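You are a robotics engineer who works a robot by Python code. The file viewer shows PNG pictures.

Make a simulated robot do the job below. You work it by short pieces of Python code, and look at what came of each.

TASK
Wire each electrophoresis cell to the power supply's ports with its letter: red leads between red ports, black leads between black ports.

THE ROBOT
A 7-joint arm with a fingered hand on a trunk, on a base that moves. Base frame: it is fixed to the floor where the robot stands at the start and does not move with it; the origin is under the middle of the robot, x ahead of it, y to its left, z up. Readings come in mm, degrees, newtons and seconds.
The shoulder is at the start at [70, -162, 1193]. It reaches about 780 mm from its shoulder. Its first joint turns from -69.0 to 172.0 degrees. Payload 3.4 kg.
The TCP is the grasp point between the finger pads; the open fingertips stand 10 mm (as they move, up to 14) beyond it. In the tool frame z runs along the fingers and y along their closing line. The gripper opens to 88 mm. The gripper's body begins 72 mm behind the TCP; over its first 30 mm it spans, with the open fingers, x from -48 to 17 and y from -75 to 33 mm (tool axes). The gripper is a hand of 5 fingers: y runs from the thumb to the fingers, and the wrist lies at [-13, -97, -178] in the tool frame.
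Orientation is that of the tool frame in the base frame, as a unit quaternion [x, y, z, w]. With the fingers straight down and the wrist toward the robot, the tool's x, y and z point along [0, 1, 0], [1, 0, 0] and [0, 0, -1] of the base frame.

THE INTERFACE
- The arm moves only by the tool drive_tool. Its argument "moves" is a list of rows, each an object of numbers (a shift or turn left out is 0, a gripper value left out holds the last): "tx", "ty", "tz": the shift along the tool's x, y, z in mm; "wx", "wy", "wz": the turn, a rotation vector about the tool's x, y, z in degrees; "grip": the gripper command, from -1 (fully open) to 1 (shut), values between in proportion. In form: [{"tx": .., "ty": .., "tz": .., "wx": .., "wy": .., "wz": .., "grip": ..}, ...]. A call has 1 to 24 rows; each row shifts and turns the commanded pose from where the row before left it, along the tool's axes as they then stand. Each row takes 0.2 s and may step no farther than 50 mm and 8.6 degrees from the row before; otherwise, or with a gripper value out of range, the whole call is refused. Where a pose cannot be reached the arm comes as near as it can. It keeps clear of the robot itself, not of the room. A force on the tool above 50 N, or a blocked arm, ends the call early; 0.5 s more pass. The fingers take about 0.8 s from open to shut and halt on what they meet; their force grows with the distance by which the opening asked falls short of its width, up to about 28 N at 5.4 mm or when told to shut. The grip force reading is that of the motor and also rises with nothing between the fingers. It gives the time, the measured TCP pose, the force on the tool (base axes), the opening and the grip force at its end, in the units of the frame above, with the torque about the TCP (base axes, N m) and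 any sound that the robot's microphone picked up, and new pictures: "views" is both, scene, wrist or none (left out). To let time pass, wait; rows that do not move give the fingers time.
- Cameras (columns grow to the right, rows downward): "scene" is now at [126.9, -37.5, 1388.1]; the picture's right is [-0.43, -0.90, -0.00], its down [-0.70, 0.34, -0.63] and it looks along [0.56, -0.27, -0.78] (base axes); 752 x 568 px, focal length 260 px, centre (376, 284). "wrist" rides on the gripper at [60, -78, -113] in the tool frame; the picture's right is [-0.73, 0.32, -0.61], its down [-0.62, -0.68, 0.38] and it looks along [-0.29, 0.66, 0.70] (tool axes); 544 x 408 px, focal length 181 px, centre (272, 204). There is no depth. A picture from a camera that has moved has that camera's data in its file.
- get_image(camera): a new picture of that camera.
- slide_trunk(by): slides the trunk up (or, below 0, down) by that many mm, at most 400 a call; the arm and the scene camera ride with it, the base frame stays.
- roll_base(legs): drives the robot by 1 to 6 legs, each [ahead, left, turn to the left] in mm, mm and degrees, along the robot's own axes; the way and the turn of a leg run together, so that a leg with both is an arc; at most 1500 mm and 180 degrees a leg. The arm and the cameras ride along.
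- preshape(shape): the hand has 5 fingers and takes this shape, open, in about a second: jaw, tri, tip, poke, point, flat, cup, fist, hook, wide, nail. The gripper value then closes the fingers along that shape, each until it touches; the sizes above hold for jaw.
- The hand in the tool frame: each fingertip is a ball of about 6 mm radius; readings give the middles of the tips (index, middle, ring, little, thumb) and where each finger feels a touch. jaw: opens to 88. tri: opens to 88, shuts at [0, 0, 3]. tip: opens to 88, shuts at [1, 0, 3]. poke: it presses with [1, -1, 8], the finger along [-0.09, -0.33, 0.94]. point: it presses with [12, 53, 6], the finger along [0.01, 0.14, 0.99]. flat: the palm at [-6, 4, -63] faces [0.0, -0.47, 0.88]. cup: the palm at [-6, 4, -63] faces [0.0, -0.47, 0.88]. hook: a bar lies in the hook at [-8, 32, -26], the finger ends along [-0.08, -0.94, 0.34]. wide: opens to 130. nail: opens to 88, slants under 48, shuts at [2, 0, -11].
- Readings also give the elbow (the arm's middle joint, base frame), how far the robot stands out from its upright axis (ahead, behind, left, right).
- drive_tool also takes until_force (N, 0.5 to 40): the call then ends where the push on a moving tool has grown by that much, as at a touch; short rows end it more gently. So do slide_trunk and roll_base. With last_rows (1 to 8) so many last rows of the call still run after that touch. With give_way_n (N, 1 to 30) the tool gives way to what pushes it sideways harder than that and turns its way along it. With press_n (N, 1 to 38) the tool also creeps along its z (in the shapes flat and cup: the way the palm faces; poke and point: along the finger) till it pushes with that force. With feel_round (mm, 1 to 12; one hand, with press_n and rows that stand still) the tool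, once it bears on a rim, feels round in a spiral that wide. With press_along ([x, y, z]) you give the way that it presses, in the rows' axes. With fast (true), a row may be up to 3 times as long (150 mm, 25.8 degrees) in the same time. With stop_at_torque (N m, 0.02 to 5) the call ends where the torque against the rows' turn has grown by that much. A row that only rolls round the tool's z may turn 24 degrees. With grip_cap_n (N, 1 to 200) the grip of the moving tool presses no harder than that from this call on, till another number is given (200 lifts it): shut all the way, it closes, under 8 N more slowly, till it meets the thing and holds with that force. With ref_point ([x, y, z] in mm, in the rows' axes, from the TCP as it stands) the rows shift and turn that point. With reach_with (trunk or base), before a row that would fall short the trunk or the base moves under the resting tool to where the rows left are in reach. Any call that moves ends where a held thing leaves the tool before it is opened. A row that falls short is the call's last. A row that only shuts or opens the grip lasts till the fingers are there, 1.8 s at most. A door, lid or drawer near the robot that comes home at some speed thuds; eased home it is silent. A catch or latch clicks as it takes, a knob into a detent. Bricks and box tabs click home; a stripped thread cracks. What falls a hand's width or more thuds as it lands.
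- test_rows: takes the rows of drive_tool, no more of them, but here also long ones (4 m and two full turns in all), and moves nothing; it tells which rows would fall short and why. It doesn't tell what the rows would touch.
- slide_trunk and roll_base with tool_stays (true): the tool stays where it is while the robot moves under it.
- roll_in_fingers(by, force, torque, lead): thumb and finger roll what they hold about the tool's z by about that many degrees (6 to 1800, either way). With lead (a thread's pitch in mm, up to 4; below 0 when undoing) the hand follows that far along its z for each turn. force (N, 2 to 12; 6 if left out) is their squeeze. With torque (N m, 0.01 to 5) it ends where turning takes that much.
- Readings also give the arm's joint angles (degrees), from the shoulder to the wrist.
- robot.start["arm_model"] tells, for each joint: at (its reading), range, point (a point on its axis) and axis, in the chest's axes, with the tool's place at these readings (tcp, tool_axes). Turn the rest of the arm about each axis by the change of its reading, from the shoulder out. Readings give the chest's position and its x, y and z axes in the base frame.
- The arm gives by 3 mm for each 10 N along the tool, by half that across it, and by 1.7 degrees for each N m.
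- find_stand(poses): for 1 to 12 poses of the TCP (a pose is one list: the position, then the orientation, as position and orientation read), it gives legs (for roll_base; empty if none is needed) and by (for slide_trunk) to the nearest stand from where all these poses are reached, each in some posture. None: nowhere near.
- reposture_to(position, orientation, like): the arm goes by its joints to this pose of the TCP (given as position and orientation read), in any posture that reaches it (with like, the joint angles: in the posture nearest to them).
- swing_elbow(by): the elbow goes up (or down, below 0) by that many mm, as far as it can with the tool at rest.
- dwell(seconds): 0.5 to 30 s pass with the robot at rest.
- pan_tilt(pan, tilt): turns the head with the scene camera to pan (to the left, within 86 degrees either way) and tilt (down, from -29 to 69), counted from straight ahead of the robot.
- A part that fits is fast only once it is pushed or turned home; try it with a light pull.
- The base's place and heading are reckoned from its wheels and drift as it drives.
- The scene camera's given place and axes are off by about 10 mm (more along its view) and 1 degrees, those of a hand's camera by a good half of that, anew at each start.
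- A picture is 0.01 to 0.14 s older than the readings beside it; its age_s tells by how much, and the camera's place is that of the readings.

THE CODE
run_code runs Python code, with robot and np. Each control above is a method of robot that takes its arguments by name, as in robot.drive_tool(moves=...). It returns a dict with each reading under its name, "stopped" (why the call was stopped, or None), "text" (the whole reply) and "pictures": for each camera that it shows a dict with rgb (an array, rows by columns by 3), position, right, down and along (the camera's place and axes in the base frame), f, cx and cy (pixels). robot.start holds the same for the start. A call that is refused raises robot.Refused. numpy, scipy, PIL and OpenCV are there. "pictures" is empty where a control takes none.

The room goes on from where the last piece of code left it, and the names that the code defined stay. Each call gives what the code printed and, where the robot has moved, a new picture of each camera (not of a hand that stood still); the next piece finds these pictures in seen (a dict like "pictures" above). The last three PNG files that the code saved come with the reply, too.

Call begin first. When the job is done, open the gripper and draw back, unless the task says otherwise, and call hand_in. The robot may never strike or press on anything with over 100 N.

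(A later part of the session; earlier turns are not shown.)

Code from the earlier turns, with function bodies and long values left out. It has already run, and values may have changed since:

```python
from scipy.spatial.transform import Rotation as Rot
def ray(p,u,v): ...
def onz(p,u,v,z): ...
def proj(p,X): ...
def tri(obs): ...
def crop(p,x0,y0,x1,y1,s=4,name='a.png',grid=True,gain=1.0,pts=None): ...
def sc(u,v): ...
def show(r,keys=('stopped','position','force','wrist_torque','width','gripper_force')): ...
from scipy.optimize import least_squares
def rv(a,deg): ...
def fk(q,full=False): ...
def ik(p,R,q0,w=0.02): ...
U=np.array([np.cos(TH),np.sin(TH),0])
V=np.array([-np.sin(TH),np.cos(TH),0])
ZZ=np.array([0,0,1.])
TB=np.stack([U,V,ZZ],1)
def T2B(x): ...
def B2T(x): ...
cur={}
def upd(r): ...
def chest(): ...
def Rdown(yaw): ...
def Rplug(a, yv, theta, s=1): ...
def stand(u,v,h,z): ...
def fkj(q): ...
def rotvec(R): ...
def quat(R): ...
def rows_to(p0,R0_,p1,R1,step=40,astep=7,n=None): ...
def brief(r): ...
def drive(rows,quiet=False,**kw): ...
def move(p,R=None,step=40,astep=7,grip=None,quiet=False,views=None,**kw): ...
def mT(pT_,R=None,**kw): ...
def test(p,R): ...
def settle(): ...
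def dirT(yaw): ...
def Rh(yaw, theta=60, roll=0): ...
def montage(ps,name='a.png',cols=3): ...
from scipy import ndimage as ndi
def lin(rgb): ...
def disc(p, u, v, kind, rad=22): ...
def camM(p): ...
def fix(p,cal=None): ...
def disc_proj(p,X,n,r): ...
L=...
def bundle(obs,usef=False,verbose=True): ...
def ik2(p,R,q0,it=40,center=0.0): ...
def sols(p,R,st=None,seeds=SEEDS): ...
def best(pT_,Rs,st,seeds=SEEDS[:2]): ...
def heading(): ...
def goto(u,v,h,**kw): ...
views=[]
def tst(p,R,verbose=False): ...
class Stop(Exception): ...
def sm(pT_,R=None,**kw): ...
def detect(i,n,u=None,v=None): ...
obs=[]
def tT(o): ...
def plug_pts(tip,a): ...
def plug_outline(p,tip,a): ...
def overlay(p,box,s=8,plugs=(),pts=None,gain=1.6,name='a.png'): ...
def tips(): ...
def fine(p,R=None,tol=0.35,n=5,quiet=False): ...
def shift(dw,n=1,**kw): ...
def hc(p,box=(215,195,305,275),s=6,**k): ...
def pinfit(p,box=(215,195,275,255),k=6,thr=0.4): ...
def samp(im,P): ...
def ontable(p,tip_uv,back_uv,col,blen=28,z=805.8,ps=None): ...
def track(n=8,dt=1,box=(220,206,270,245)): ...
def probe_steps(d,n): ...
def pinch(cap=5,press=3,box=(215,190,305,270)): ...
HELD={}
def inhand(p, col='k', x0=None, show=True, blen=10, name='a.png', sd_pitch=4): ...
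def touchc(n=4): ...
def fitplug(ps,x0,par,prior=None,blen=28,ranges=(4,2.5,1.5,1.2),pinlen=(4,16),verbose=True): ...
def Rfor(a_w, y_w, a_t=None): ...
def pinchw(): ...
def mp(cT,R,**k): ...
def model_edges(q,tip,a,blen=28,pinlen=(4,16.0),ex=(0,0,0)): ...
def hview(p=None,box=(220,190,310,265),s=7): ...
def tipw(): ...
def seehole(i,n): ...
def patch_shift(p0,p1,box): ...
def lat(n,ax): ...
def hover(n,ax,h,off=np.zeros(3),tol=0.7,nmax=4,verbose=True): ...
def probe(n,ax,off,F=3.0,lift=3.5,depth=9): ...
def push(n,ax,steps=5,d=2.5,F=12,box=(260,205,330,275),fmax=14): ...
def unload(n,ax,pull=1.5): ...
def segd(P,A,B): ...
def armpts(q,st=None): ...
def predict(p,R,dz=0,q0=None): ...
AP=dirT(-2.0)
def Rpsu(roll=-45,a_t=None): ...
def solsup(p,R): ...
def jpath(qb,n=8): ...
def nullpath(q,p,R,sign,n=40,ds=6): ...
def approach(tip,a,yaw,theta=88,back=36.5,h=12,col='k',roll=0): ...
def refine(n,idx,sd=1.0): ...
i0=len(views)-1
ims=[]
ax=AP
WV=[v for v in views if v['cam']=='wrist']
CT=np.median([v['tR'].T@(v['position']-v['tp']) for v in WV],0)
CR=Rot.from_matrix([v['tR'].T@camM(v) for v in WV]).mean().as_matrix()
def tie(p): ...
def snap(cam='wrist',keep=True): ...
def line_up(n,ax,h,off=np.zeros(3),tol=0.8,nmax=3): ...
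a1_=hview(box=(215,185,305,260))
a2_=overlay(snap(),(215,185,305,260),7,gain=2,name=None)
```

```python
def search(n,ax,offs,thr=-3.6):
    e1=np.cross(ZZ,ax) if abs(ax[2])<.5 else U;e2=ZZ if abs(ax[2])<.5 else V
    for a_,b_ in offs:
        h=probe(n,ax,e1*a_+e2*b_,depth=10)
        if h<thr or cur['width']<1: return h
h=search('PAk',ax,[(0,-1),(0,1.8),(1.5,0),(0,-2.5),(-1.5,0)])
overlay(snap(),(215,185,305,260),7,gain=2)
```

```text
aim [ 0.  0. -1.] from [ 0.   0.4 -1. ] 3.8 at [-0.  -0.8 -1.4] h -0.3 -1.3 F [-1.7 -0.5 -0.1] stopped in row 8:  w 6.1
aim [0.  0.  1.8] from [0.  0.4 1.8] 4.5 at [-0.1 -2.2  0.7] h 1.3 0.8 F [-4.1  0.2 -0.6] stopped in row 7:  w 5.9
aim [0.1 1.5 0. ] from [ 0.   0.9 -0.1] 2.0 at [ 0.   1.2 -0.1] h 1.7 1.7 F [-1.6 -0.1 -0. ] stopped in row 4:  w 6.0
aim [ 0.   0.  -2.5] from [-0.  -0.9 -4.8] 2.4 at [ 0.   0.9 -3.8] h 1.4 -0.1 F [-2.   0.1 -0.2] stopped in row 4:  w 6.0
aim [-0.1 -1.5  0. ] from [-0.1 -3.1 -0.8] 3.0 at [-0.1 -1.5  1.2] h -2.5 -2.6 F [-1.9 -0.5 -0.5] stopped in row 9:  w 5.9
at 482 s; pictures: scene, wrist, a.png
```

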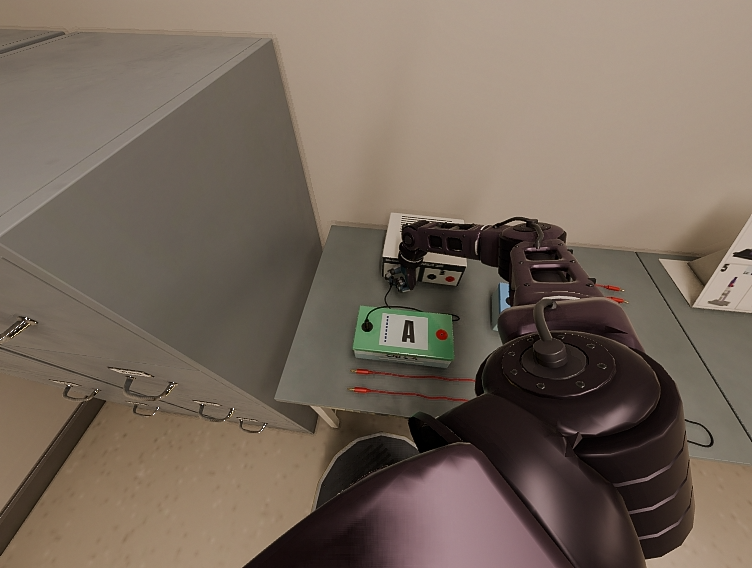

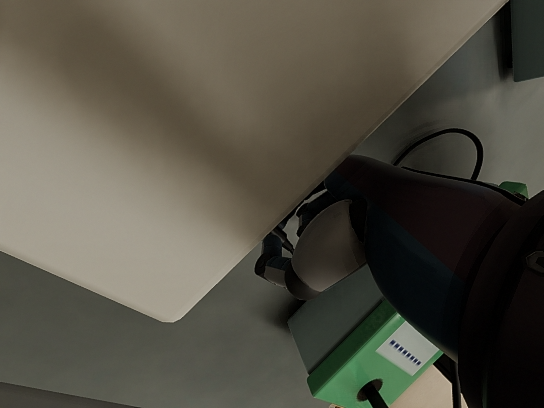

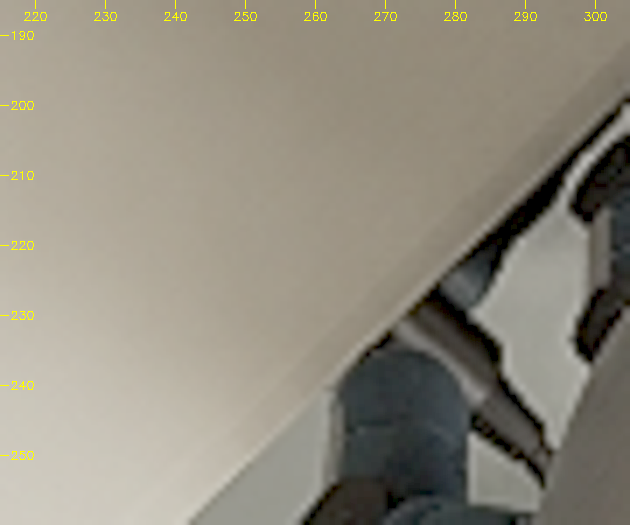

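```python
push('PAk',ax,3,d=2.2,F=6,box=(250,200,320,270),fmax=8)
```

```text
at [-0.1 -1.8  0.7] h -3.0 F [-4.6  0.2 -0.2] tq [-0.03  0.05 -0.  ]    w 5.9 10.2 [[2.6, 4.0, -10.2], None, None, None, [2.3, -7.6, -11.6]]
at [-0.1 -2.3  0.5] h -2.6 F [-8.8 -0.8  0.2] tq [0.03 0.07 0.01]    w 5.8 10.0 [[3.5, 5.7, -10.2], None, None, None, [2.6, -7.1, -11.3]]
at 485 s; pictures: scene, wrist, a.png
```

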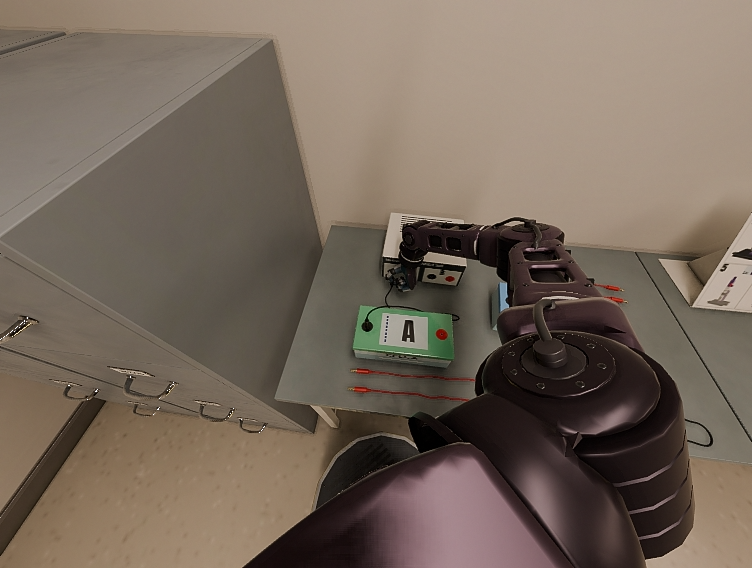

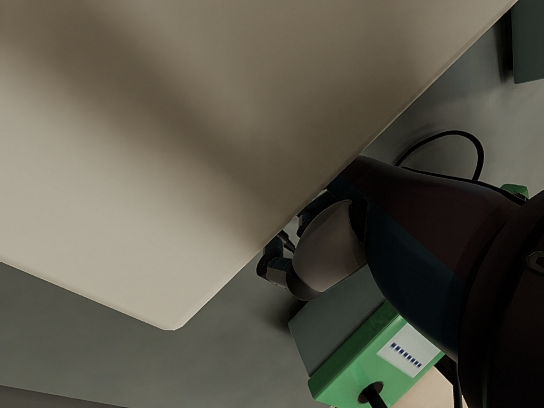

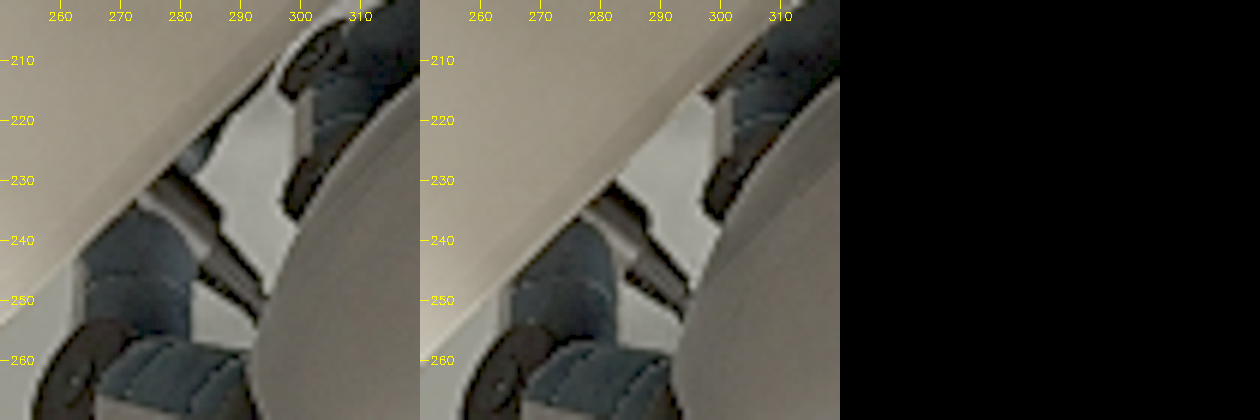

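```python
shift(-ax*6,3,quiet=True);r=settle();brief(r)
line_up('PAk',ax,22);settle();a1_=hview(box=(215,185,305,260),s=10)
line_up('PAk',ax,40);settle();a2_=hview(box=(215,185,305,260),s=10);seehole(len(views)-1,'PAk')
montage([a1_,a2_],cols=2)
print(B2T(L['PAk']))
x,names,s=bundle(obs)
```

```text
T [674.8 378.8 833.3] F [-0.1  0.2 -0.5] w 5.5 gf 9.8 q [46, 58, -74, 69, 89, -60, 135] elb [ 527.  155. 1158.]  ['touch: [[5.3, 4.2, -9.5], -, -, -, [4.4, -7.2, -10.2]]']
lined [-0.  -0.1 -1.1] 22.8
   held [-3.  -9.5 41.1 -9.4 -6. ] tip [ 43.6  -7.3 -16.2] touch [6.5, 4.1, -10.6] [4.1, -8.3, -9.3] w 5.1
lined [ 0.   0.5 -0.2] 39.1
   held [-3.3 -9.6 41.7 -8.9 -2.9] tip [ 44.4  -5.4 -16. ] touch [5.5, 3.9, -9.9] [3.9, -9.0, -9.4] w 5.1
PAk view 73 resid px [ 2.68 -3.04] area 0.85 ok False
[720.35 374.   840.67]
cal [ 0.21  1.91  7.29  0.05 -0.02 -0.2  -0.   14.35 13.08] sd [0.31 0.26 0.27 0.05 0.06 0.05 1.   0.14 0.16]
rms px 0.6086180983309062 max 3.433993950985553
Ak [510.46 420.22 876.3 ] [0.24 0.16 0.25]
Ar [510.93 235.24 876.14] [0.23 0.27 0.32]
Bk [629.93  47.14 876.24] [1.02 2.12 1.76]
Br [ 606.35 -141.99  873.88] [1.78 4.57 2.26]
PAk [720.23 373.66 840.88] [0.27 0.14 0.39]
PAr [718.04 319.51 841.41] [0.27 0.2  0.38]
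PBk [716.28 252.86 840.63] [0.38 0.35 0.59]
PBr [714.36 198.49 840.95] [0.35 0.44 0.55]
at 491 s; pictures: scene, wrist, a.png
```

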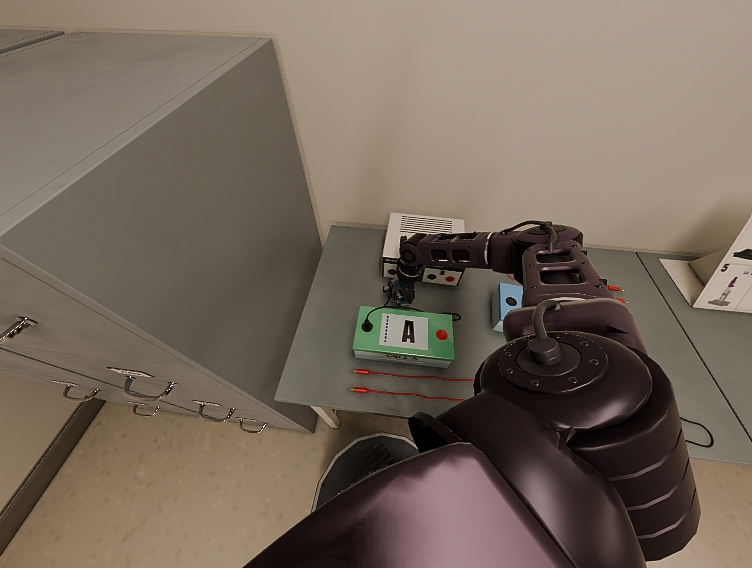

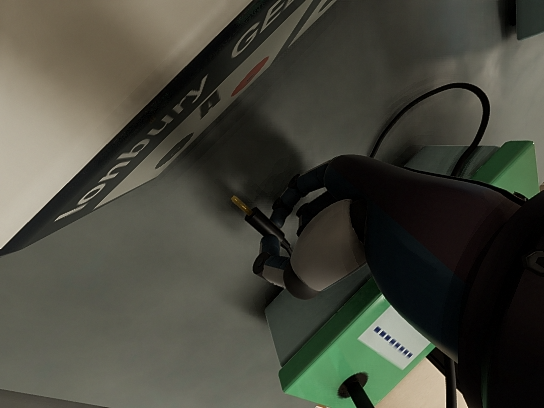

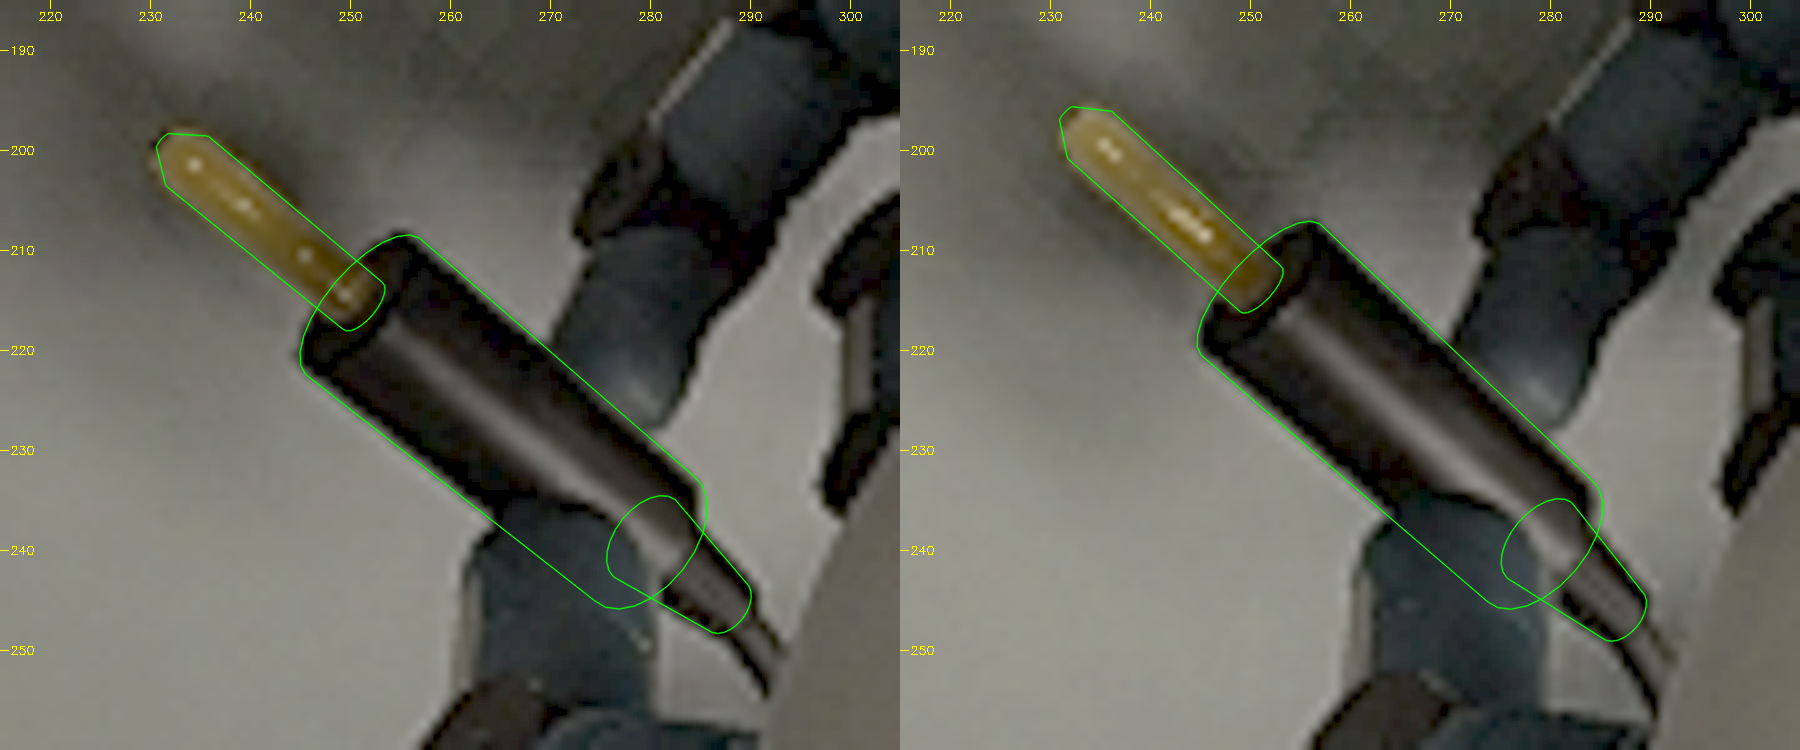

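```python
for i in (1,3,4,6,8,69,70,71,72): print(i,B2T(views[i]['position']).round(0))
a_=[crop(views[i],x0,y0,x0+90,y0+70,6,None) for i,x0,y0 in ((1,120,200),(3,170,115),(4,20,190),(70,130,280),(71,130,280),(72,0,230))]
montage(a_,cols=3)
```

```text
1 [ 603.  350. 1085.]
3 [ 635.  242. 1044.]
4 [ 569.  257. 1071.]
6 [ 440.  389. 1062.]
8 [433. 302. 999.]
69 [731. 357. 960.]
70 [752. 354. 960.]
71 [753. 353. 959.]
72 [730. 356. 960.]
at 491 s; pictures: a.png
```

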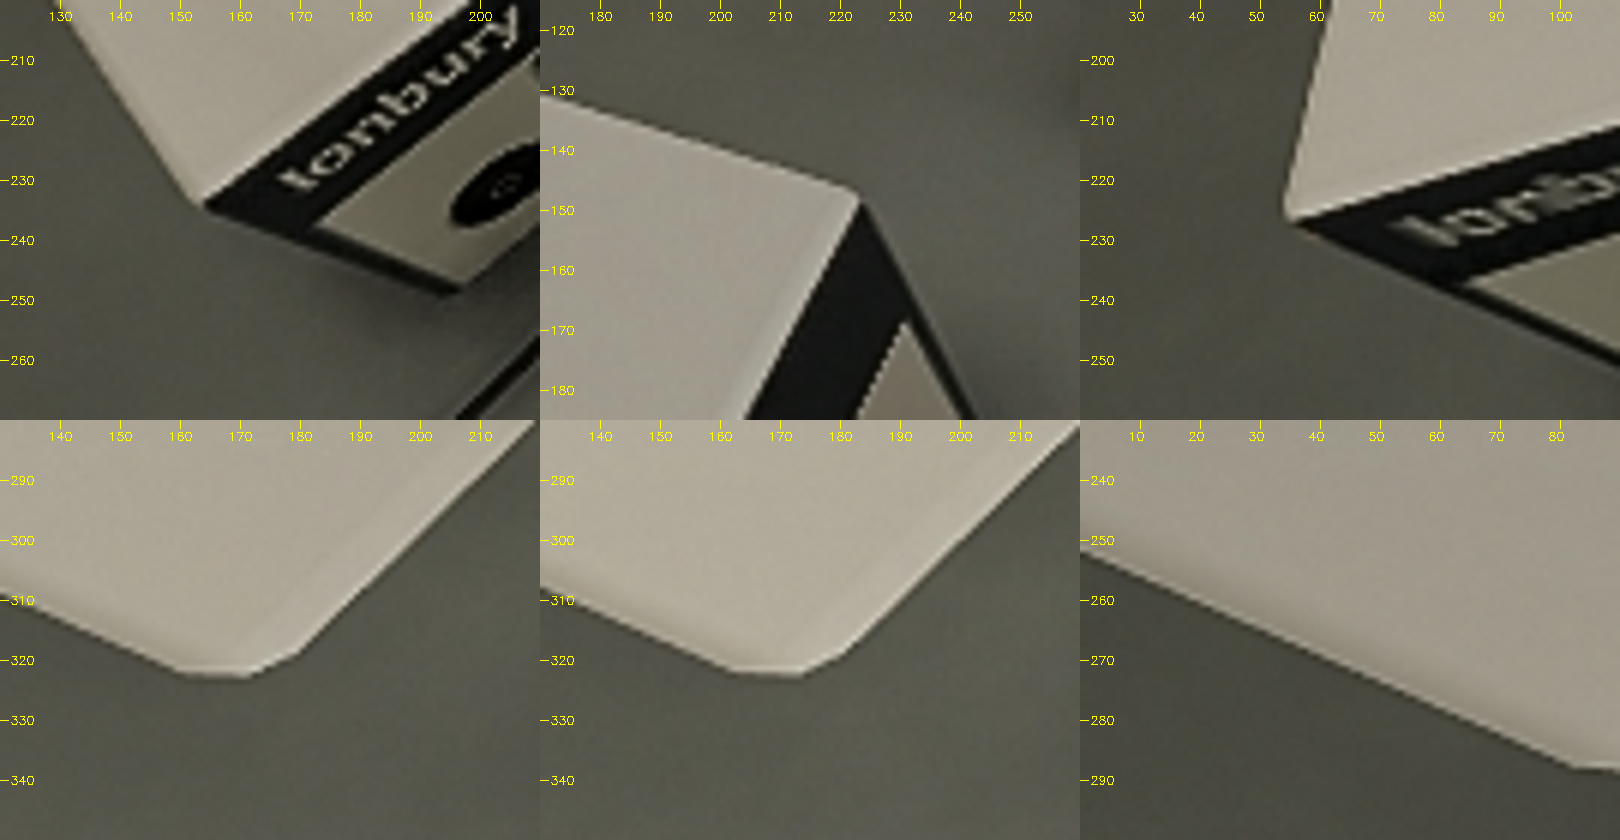

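```python
def edge_pts(p,A,B,inside,n=14,rg=7,mask=None):
    q=fix(p);X=A+np.outer(np.linspace(0,1,n),B-A);zc=(X-q['position'])@q['along'];X=X[zc>15]
    if len(X)<2: return np.zeros((0,2))
    uv=proj(q,X);d=uv[-1]-uv[0];d/=np.linalg.norm(d);N=np.array([-d[1],d[0]])
    if (proj(q,X[len(X)//2]+inside)-uv[len(X)//2])@N>0: N=-N
    im=ndi.gaussian_filter(p['rgb'].astype(float),(0.6,0.6,0));t=np.arange(-rg-.5,rg+.51,.1);out=[]
    for c in uv:
        if not(4<c[0]<540 and 4<c[1]<404) or (mask and mask(c)): continue
        pr=samp(im,c+N*t[:,None]).mean(1);gr=-(pr[10:]-pr[:-10]);j=np.argmax(gr)
        if 0<j<len(gr)-1 and gr[j]>10: out.append(c+N*t[5:-5][j])
    return np.array(out).reshape(-1,2)
def line_res(q,A,B,uv,dpos=0):
    o=q['position']+dpos;nn=np.cross(A-o,B-o);nn/=np.linalg.norm(nn)
    d=q['along']+np.outer((uv[:,0]-q['cx'])/q['f'],q['right'])+np.outer((uv[:,1]-q['cy'])/q['f'],q['down'])
    d/=np.linalg.norm(d,axis=1)[:,None];w=(B-A)/np.linalg.norm(B-A);D=np.linalg.norm((A-o)-w*((A-o)@w))
    return (d@nn)*D
LP=np.cross(ZZ,AP)
Xc,e=tri([(fix(views[1]),153,234.5),(fix(views[4]),54.5,226.5)]);print(B2T(Xc),e,(Xc-L['PAk'])@AP,(Xc-L['PAk'])@LP)
def psulines(g):
    c=L['PAk']+AP*g[0]+LP*g[1];c=np.r_[c[:2],g[2]]
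    return [(c-LP*7,c-LP*150,AP*3),(c+AP*7,c+AP*60,-LP*3)]
G=np.array([(Xc-L['PAk'])@AP,(Xc-L['PAk'])@LP,Xc[2]])
for rg in (10,6):
    D={i:[edge_pts(views[i],A,B,ins,n=30,rg=rg if i>10 else 3) for A,B,ins in psulines(G)] for i in (1,3,4,65,66,69,70,71,72)}
    def f(g):
        r_=[]
        for i,d in D.items():
            for (A,B,_),uv in zip(psulines(g),d):
                if len(uv)>2: r_.append(np.median(line_res(fix(views[i]),A,B,uv)))
        return np.array(r_)
    s=least_squares(f,G,loss='soft_l1');G=s.x;print(G,s.fun.round(1),[[len(u) for u in d] for d in D.values()])
```

```text
[721.01 404.35 907.  ] [0.7, 0.7] -0.403316311869098 30.351873995774906
[  0.89  31.75 905.51] [ 1.   0.2 -0.2 -0.2 -0.6  0.  -0.3  0.3 -1.2  0.2  0.4 -0.4  1.5 -0.2 -0.3] [[30, 30], [20, 0], [30, 30], [13, 0], [10, 0], [21, 9], [27, 20], [27, 19], [20, 8]]
[  0.92  31.82 905.43] [ 0.9  0.2 -0.3 -0.1 -0.6  0.  -0.3  0.3  0.2  0.4 -0.4 -0.2 -0.2] [[30, 30], [20, 0], [30, 30], [12, 0], [11, 0], [21, 0], [25, 19], [26, 0], [20, 7]]
at 491 s; pictures: none, as the robot has not moved
```

```python
def vis_corr(p,lines,rg=9):
    q=fix(p);dpos=np.zeros(3);pp=dict(p)
    for rg_ in (rg+3,4):
        pp['position']=p['position']+dpos
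        D=[edge_pts(pp,A,B,ins,n=40,rg=rg_) for A,B,ins in lines]
        def f(d): return np.r_[[np.median(line_res(q,A,B,uv,d))/0.3 for (A,B,_),uv in zip(lines,D) if len(uv)>3],d/0.9]
        dpos=least_squares(f,dpos,diff_step=None).x
    return dpos,[len(u) for u in D]
def vtip(n,ax,lines):
    p=snap(keep=False);d,cnt=vis_corr(p,lines)
    e=p['tp']+d+p['tR']@HELD['tip']-L[n];return e-ax*(e@ax),-(e@ax),p,cnt
def probe2(n,ax,off,lines,F=4.5,hclear=19.5):
    line_up(n,ax,hclear,off,tol=1.2);drive([{}],quiet=True)
    inhand(snap(keep=False),col=HELD['col'],sd_pitch=8,blen=0,show=False);print(' held',HELD['x'].round(1),HELD['tip'].round(1),cur['touch'][0],cur['touch'][4])
    for i in range(5):
        e,hh,p,cnt=vtip(n,ax,lines);e=e-off
        if np.linalg.norm(e)<0.8 and hh<5: break
        shift(-e*0.8+ax*(hh-3.2),max(1,int(hh/7)),quiet=True)
    r=shift(ax*12,12,until_force=F,quiet=True);st=r['stopped'];r=settle()
    e1,h1,p,cnt=vtip(n,ax,lines)
    print(' aim',B2T(off).round(1),'from',B2T(e+off).round(1),round(hh,1),'at',B2T(e1).round(1),'h',round(h1,1),'F',B2T(r['mean force']).round(1),(st or '')[:18],cnt,'w',r['width'])
    return h1
PL=psulines(G)
Rq=Rpsu(-45);sm(B2T(L['PAk']-ax*30-Rq@HELD['tip']),Rq,step=10,astep=3,quiet=True)
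for zo in (0,-1.6,1.6):
    h=probe2('PAk',ax,ZZ*zo,PL)
    if h<-4: break
overlay(snap(),(215,185,305,260),7,gain=2)
```

```text
lined [0.  0.4 0.7] 20.1
 held [-3.2 -9.6 41.6 -8.7 -3.4] [ 44.3  -5.7 -15.8] [5.8, 2.8, -9.9] [4.7, -7.8, -10.0]
 aim [0. 0. 0.] from [-0.  -0.   1.2] 3.5 at [ 0.   0.3 -0.5] h -1.7 F [-3.3  0.4 -0.1] stopped in row 8:  [33, 25] w 5.1
lined [ 0.   1.3 -1.5] 18.1
 held [-3.2 -9.5 41.6 -8.6 -3.6] [ 44.3  -5.8 -15.7] [5.8, 4.0, -9.9] [3.9, -8.0, -9.9]
 aim [ 0.   0.  -1.6] from [-0.  -0.  -1.6] 2.8 at [-0.1 -1.8 -3.1] h -1.7 F [-2.3 -0.3 -0.1] stopped in row 9:  [34, 22] w 5.1
lined [-0.  -1.3  0.6] 19.9
 held [-3.3 -9.6 41.6 -8.6 -3.4] [ 44.3  -5.8 -15.8] [6.3, 4.6, -9.4] [4.3, -8.3, -10.3]
 aim [0.  0.  1.6] from [0.  0.  1.1] 3.8 at [0.  0.7 0.6] h -2.1 F [-2.7 -0.1  0.4] stopped in row 9:  [34, 26] w 5.1
at 511 s; pictures: scene, wrist, a.png
```

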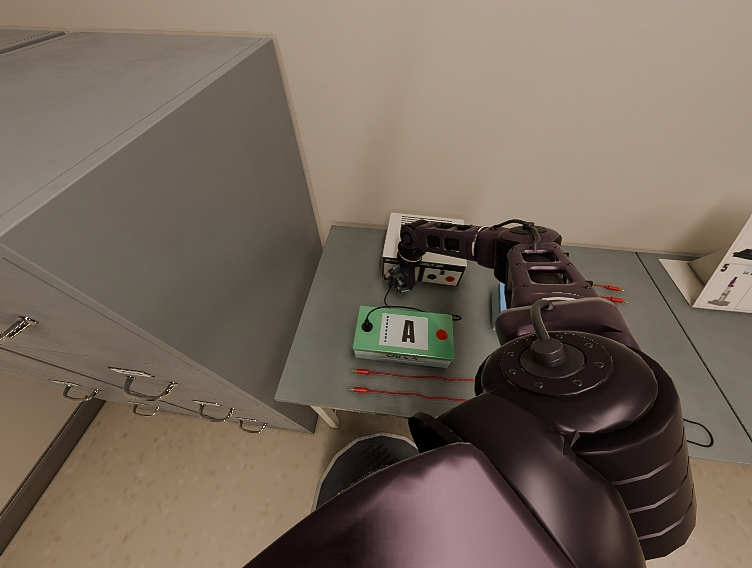

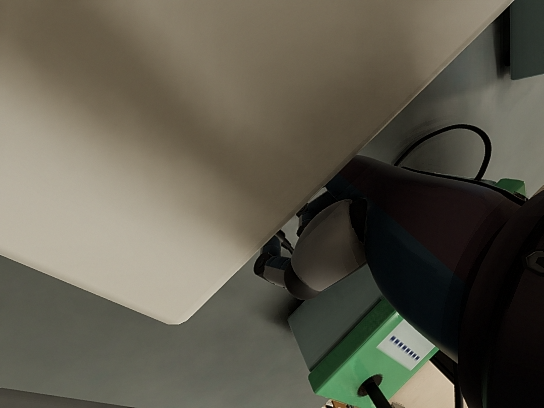

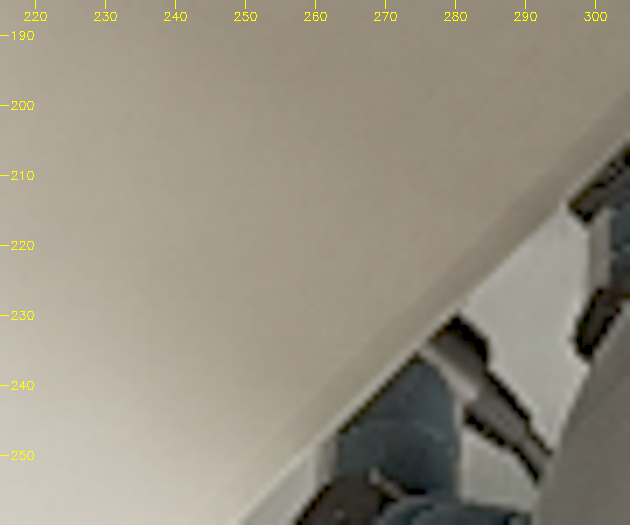

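```python
def probe3(n,ax,off,lines,F=4.5,tol=0.7):
    for i in range(6):
        e,hh,p,cnt=vtip(n,ax,lines);e=e-off
        if hh<1: shift(ax*(hh-2.8),1,quiet=True);continue
        if np.linalg.norm(e)<tol and hh<4: break
        shift(-e*0.8+ax*(hh-2.5),1,quiet=True)
    r=shift(ax*11,11,until_force=F,quiet=True);st=r['stopped'];r=settle()
    e1,h1,p,cnt=vtip(n,ax,lines)
    print(' aim',B2T(off).round(1),'from',B2T(e+off).round(1),round(hh,1),'at',B2T(e1).round(1),'h',round(h1,1),'F',B2T(r['mean force']).round(1),(st or '')[:18],'w',r['width'])
    return h1,p
ims=[]
for vo,zo in ((0,-2),(0,2.5),(0,-4),(0,4.5)):
    h,p=probe3('PAk',ax,ZZ*zo+LP*vo,PL);ims.append(overlay(p,(250,205,310,265),7,gain=2,name=None))
    if h<-4: break
montage(ims,cols=4)
```

```text
aim [ 0.  0. -2.] from [ 0.   0.3 -2.4] 2.5 at [-0.  -0.7 -2. ] h -1.7 F [-2.9 -0.3 -0.2] stopped in row 9:  w 5.1
 aim [0.  0.  2.5] from [-0.  -0.4  2.2] 2.2 at [-0.  -0.5  0.7] h -2.2 F [-3.3  0.1 -0.2] stopped in row 9:  w 5.1
 aim [ 0.  0. -4.] from [ 0.   0.  -4.4] 2.8 at [-0.  -0.3 -5.5] h -1.8 F [-2.8  0.5  0.1] stopped in row 8:  w 5.1
 aim [0.  0.  4.5] from [-0.  -0.3  4.8] 1.8 at [0.  0.8 4. ] h -1.7 F [-2.6  0.1  0.1] stopped in row 7:  w 5.1
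at 530 s; pictures: scene, wrist, a.png
```

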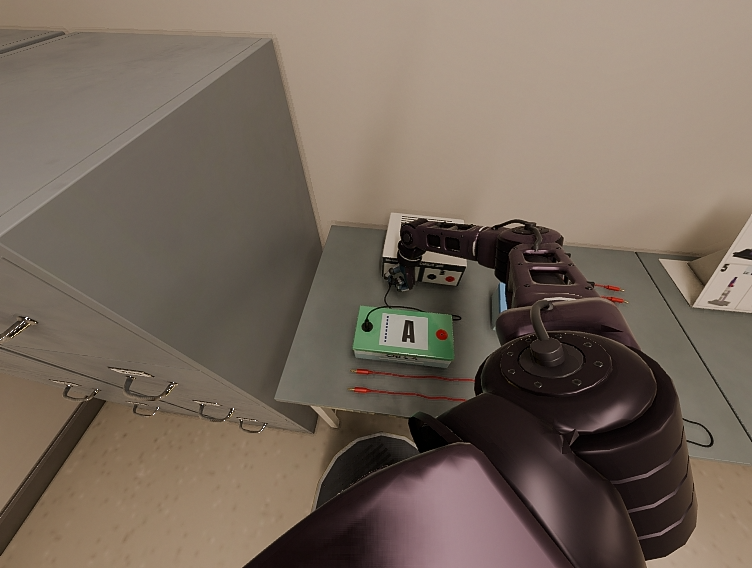

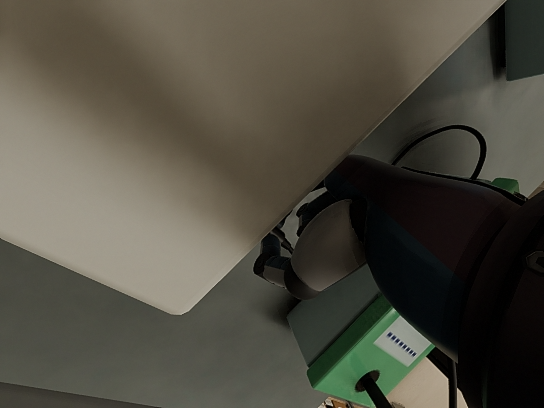

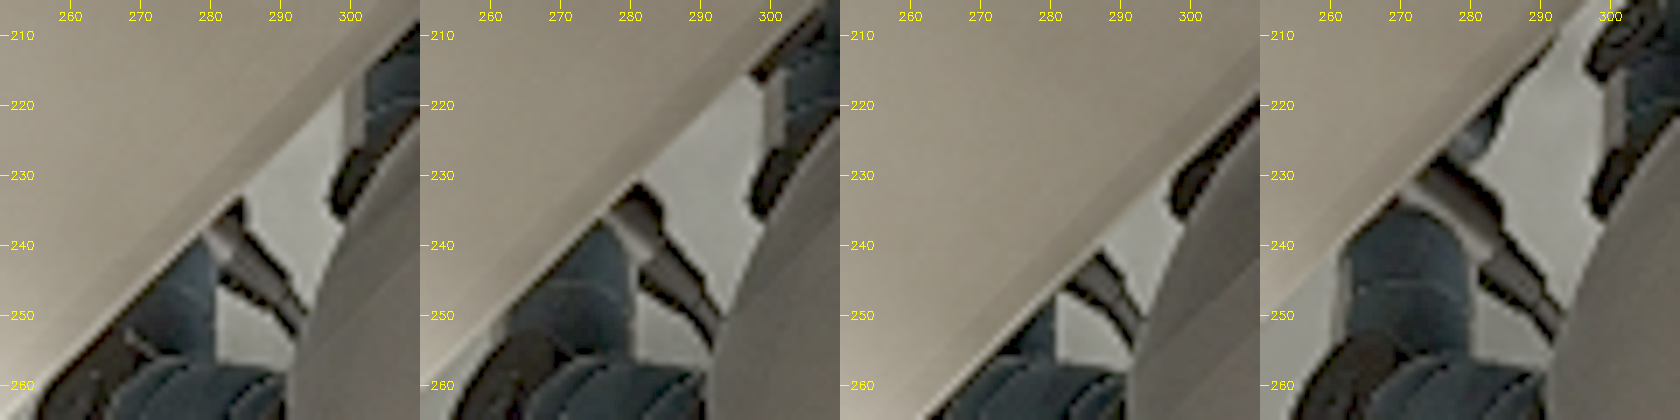

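```python
shift(-ax*12,2,quiet=True)
HS=np.array([[3,7,-10,7],[4,20,-17,8],[6,30,-38,9],[10,14,-70,11],[-7,5,-28,8],[-7,28,-36,9],[-21,3,-33,8],[-22,27,-40,9],[-33,0,-37,8],[-37,22,-42,9],[-38,10,-72,11],[-36,-10,-90,12],
 [2,-14,-12,8.5],[3,-32,-18,10],[4,-42,-42,12],[3,-30,-68,16],[-10,-45,-100,28],[-13,-65,-135,38],[-13,-97,-178,45],[62,-82,-118,18]],float)
def handT(p,R): return (p+HS[:,:3]@R.T)@TB
def boxd(P,lo,hi):
    d=np.maximum(np.maximum(np.array(lo)-P,P-np.array(hi)),0);ins=np.minimum(P-np.array(lo),np.array(hi)-P).min(1)
    return np.where(ins>0,-ins,np.linalg.norm(d,axis=1))
def oriented(P,o,e1):
    e1=B2T(e1);e2=np.cross(ZZ,e1);Q=P-np.r_[B2T(o)[:2],0];return np.c_[Q@e1,Q@e2,Q[:,2]]
def clear(p,R):
    P=handT(p,R);out={}
    def rec(n,d): d=d-HS[:,3];out[n]=(round(float(d.min())),int(d.argmin()))
    rec('table',P[:,2]-800)
    rec('psu',boxd(oriented(P,L['PAk'],AP),(0,-207,800),(175,32,906)))
    for n in 'AB':
        e=L[n+'k']-L[n+'r'];e[2]=0;e/=np.linalg.norm(e)
        rec('cell'+n,boxd(oriented(P,(L[n+'k']+L[n+'r'])/2,e),(-121,-59,800),(121,59,876.5)))
    rec('cab',660-P[:,1]);rec('wall',915-P[:,0])
    for n in DONE:
        a_=-AP if n[0]=='P' else ZZ;rec(n,np.array([segd(x_,B2T(L[n]),B2T(L[n]+a_*40)) for x_ in P])-6)
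    return {k:v for k,v in out.items() if v[0]<60}
DONE=['Ak']
for ro in (-45,-30,-15):
  for tl in (0,20,28):
    R=rv(LP,-tl)@Rpsu(ro);pp=L['PAk']-R@HELD['tip'];cam=pp+R@CT
    print(ro,tl,'cam h',round((L['PAk']-cam)@AP),clear(pp,R),predict(pp,R)[:2])
```

```text
-45 0 cam h -33 {'table': (21, 1), 'psu': (16, 15)} (array([ 44.,  57., -70.,  67.,  88., -62., 134.]), np.float64(0.0))
-45 20 cam h 8 {'table': (8, 1), 'psu': (24, 2), 'cellA': (50, 11)} (array([ 40.,  61., -75.,  82.,  59., -47., 160.]), np.float64(0.0))
-45 28 cam h 25 {'table': (3, 1), 'psu': (21, 2), 'cellA': (46, 11)} (array([ 37.,  60., -76.,  85.,  43., -45., 172.]), np.float64(0.0))
-30 0 cam h -33 {'table': (27, 1), 'psu': (16, 15)} (array([ 51.,  51., -75.,  64.,  79., -75., 143.]), np.float64(0.0))
-30 20 cam h 8 {'table': (14, 1), 'psu': (28, 2), 'cellA': (49, 11)} (array([ 47.,  55., -80.,  80.,  55., -65., 168.]), np.float64(0.0))
-30 28 cam h 25 {'table': (9, 1), 'psu': (26, 1), 'cellA': (41, 11)} (array([ 35.,  53., -66.,  83.,  39., -68., 172.]), np.float64(0.7))
-15 0 cam h -33 {'table': (31, 0), 'psu': (16, 15)} (array([ 63.,  43., -97.,  55.,  84., -81., 149.]), np.float64(1.2))
-15 20 cam h 6 {'table': (17, 0), 'psu': (31, 1), 'cellA': (48, 10)} (array([ 51.,  47., -84.,  72.,  54., -80., 171.]), np.float64(0.0))
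-15 28 cam h 22 {'table': (12, 0), 'psu': (29, 1), 'cellA': (39, 11)} (array([ 41.,  45., -70.,  75.,  38., -81., 172.]), np.float64(19.2))
at 531 s; pictures: scene, wrist
```

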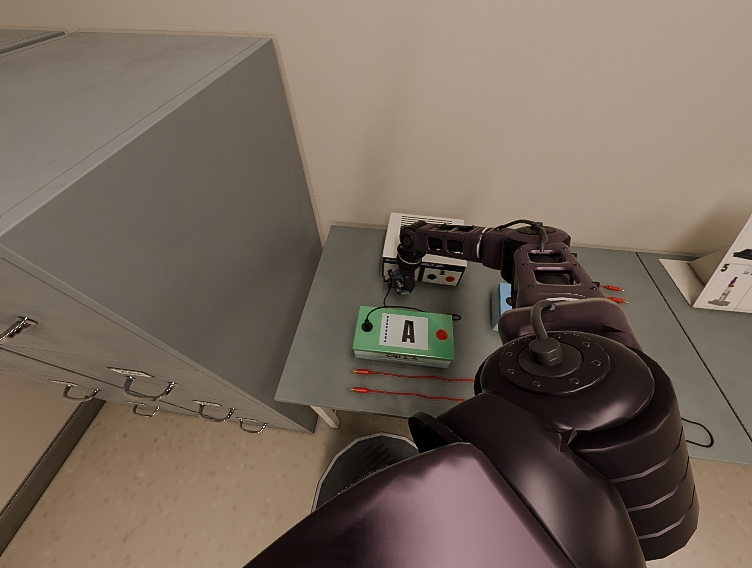

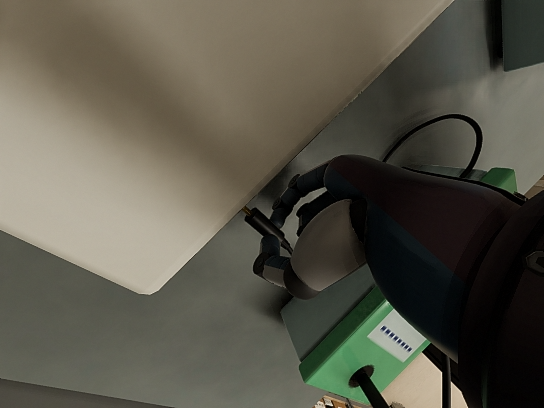

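```python
gx,gy=np.meshgrid(np.arange(-6,6.01,.25),np.arange(-9,9.01,.25))
def phit(a,b,sd=0.7,rc=1.15):
    r_=np.hypot(gx-a,gy-b);return 1/(1+np.exp((r_-rc)/(sd*.55)))
def nextaim(miss,sl=1.1,sdp=2.5):
    P=np.exp(-.5*((gx/sl)**2+(gy/sdp)**2))+0.03*np.exp(-.5*((gx/2.5)**2+(gy/4)**2))
    for a,b in miss: P=P*(1-phit(a,b))
    Sm=ndi.gaussian_filter(P,4.0);j=np.unravel_index(np.argmax(Sm),P.shape)
    return gx[j],gy[j]
miss=[(0.2,0.2),(-1.1,-2.5),(0.4,0.8),(-0.3,-2.2),(-0.5,1.3),(-0.2,-5),(0.3,4.3)]
def probe3(n,ax,off,lines,F=4.5,tol=0.7):
    for i in range(6):
        e,hh,p,cnt=vtip(n,ax,lines);e=e-off
        if hh<1: shift(ax*(hh-2.8),1,quiet=True);continue
        if np.linalg.norm(e)<tol and hh<4: break
        shift(-e*0.8+ax*(hh-2.5),1,quiet=True)
    r=shift(ax*11,11,until_force=F,quiet=True);st=r['stopped'];r=settle()
    e1,h1,p,cnt=vtip(n,ax,lines)
    print(' aim',B2T(off).round(1),'from',B2T(e+off).round(1),round(hh,1),'at',B2T(e1).round(1),'h',round(h1,1),'F',B2T(r['mean force']).round(1),(st or '')[:18],'w',r['width'])
    return h1,p,0.4*(e+off)+0.6*e1
line_up('PAk',ax,19.5,tol=1.5);drive([{}],quiet=True);hview();ims=[]
for k in range(6):
    a_,b_=nextaim(miss)
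    h,p,at=probe3('PAk',ax,LP*a_+ZZ*b_,PL);ims.append(overlay(p,(250,205,310,265),7,gain=2,name=None))
    if h<-3.2 or cur['width']<1: break
    miss.append((at@LP,at@ZZ))
montage(ims,cols=3)
```

```text
lined [ 0.   1.4 -0.4] 20.5
   held [ -3.2  -9.4  42.2 -12.7  -6.4] tip [ 44.2  -7.9 -18.6] touch [6.0, 4.0, -9.9] [4.2, -7.1, -9.7] w 5.1
 aim [ 0.   1.  -1.5] from [ 0.   1.3 -2.1] 2.7 at [ 0.   0.9 -1.6] h -2.1 F [-3.1  0.1 -0.1] stopped in row 8:  w 5.1
 aim [0.  0.  2.8] from [0.  0.6 2.7] 3.6 at [-0.  -0.5  3.3] h -2.4 F [-2.6  0.2  0. ] stopped in row 10: w 5.1
 aim [-0.1 -1.5 -0.2] from [-0.1 -1.8 -0.8] 2.7 at [-0.1 -3.1  0.8] h -2.7 F [-3.3 -0.4 -0.5] stopped in row 9:  w 5.1
 aim [0.1 1.5 1.8] from [0.  1.  1.7] 2.3 at [0.  0.4 1.2] h -2.3 F [-2.9  0.3  0.2] stopped in row 9:  w 5.1
 aim [-0.  -1.  -0.8] from [-0.  -1.3 -0.7] 2.6 at [-0.  -1.4 -0.1] h -2.4 F [-2.6 -0.1  0.2] stopped in row 10: w 5.1
 aim [ 0.   1.  -3.5] from [ 0.   0.4 -3.1] 1.6 at [ 0.   0.  -3.1] h -2.4 F [-3.2  0.1  0.2] stopped in row 9:  w 5.1
at 562 s; pictures: scene, wrist, a.png
```

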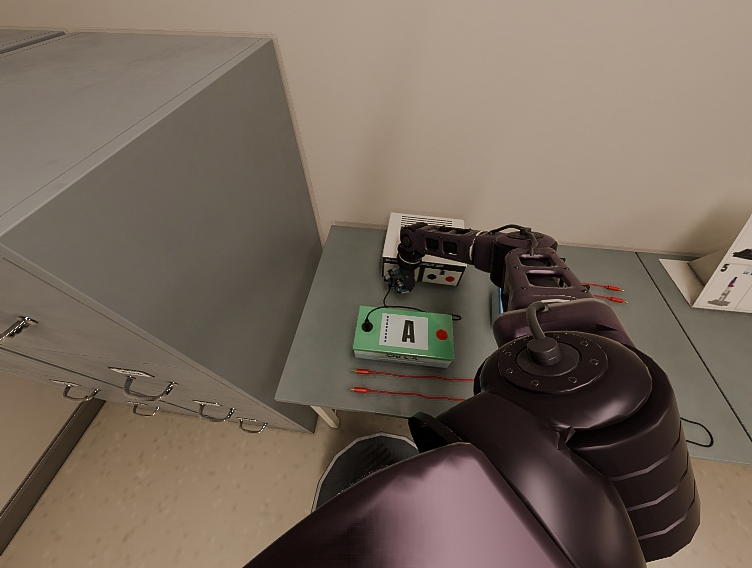

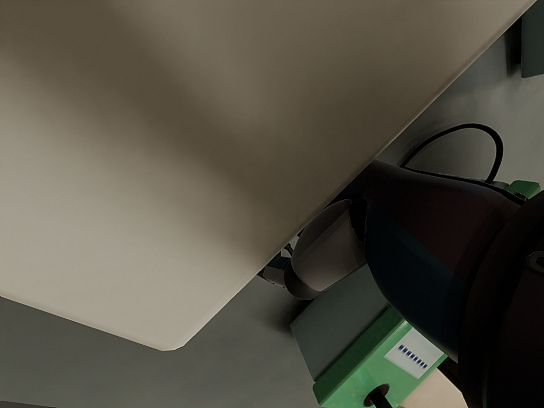

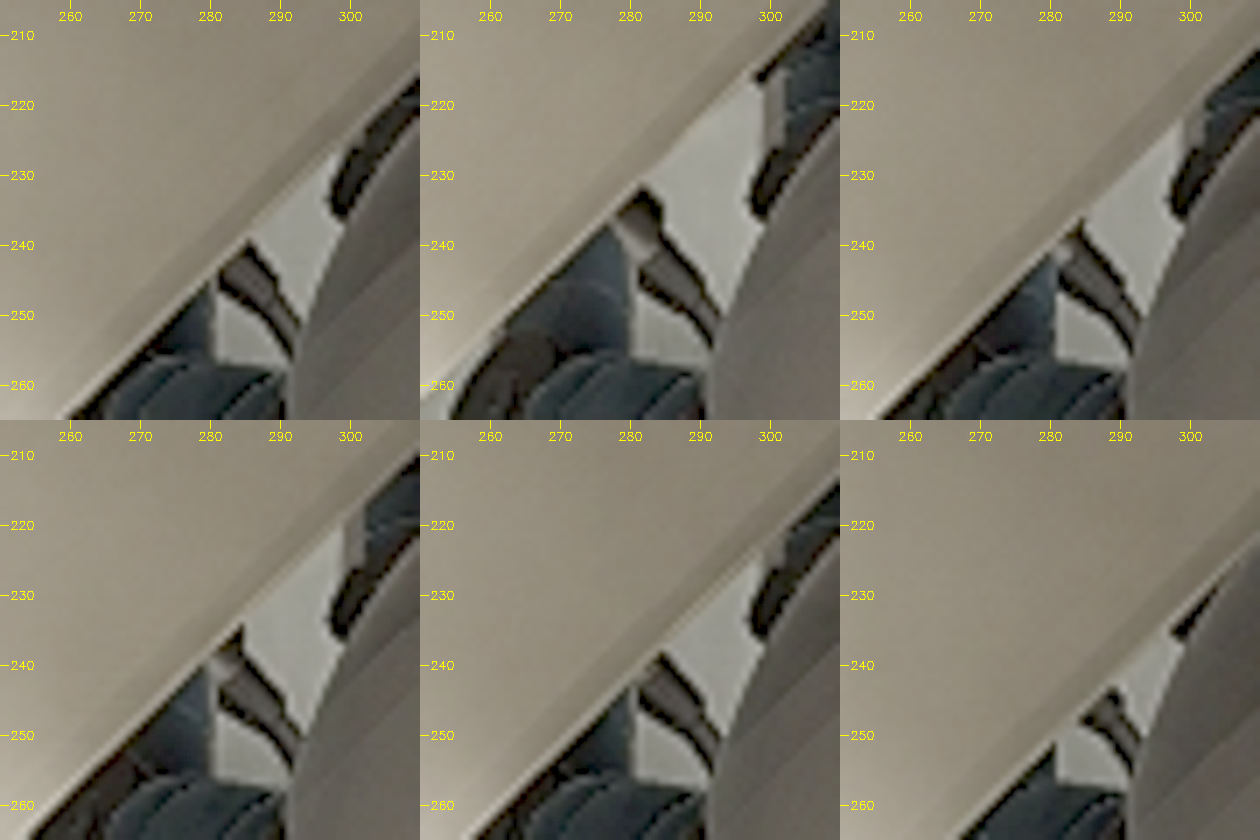

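```python
shift(-ax*8,2,quiet=True)
line_up('PAk',ax,32,tol=2);settle()
p=snap();inhand(p,x0=[-3.2,-9.6,41.6,-8.6,-3.4],blen=0,sd_pitch=8,name=None)
def alt(p,dz):
    # same picture of tip and pinch point, tip moved dz along the camera ray
    q=fix(p);t=p['tp']+p['tR']@HELD['tip'];c=t-p['tR']@HELD['a']*41
    d=t-q['position'];d/=np.linalg.norm(d);t2=t+d*dz;a=t2-c;a/=np.linalg.norm(a);return t2,a
ims=[overlay(p,(225,190,300,260),12,[alt(p,dz)] if dz is not None else [],gain=2.2,name=None) for dz in (None,0,3,6)]
montage(ims,cols=2)
```

```text
lined [-0.  -1.4  0.7] 31.8
fit med px 0.1 n [38] dims [-0.2  -0.11  0.23]
in hand [ -3.41  -9.34  42.37 -12.48  -5.38] tip [ 44.47  -7.38 -18.45]
at 564 s; pictures: scene, wrist, a.png
```

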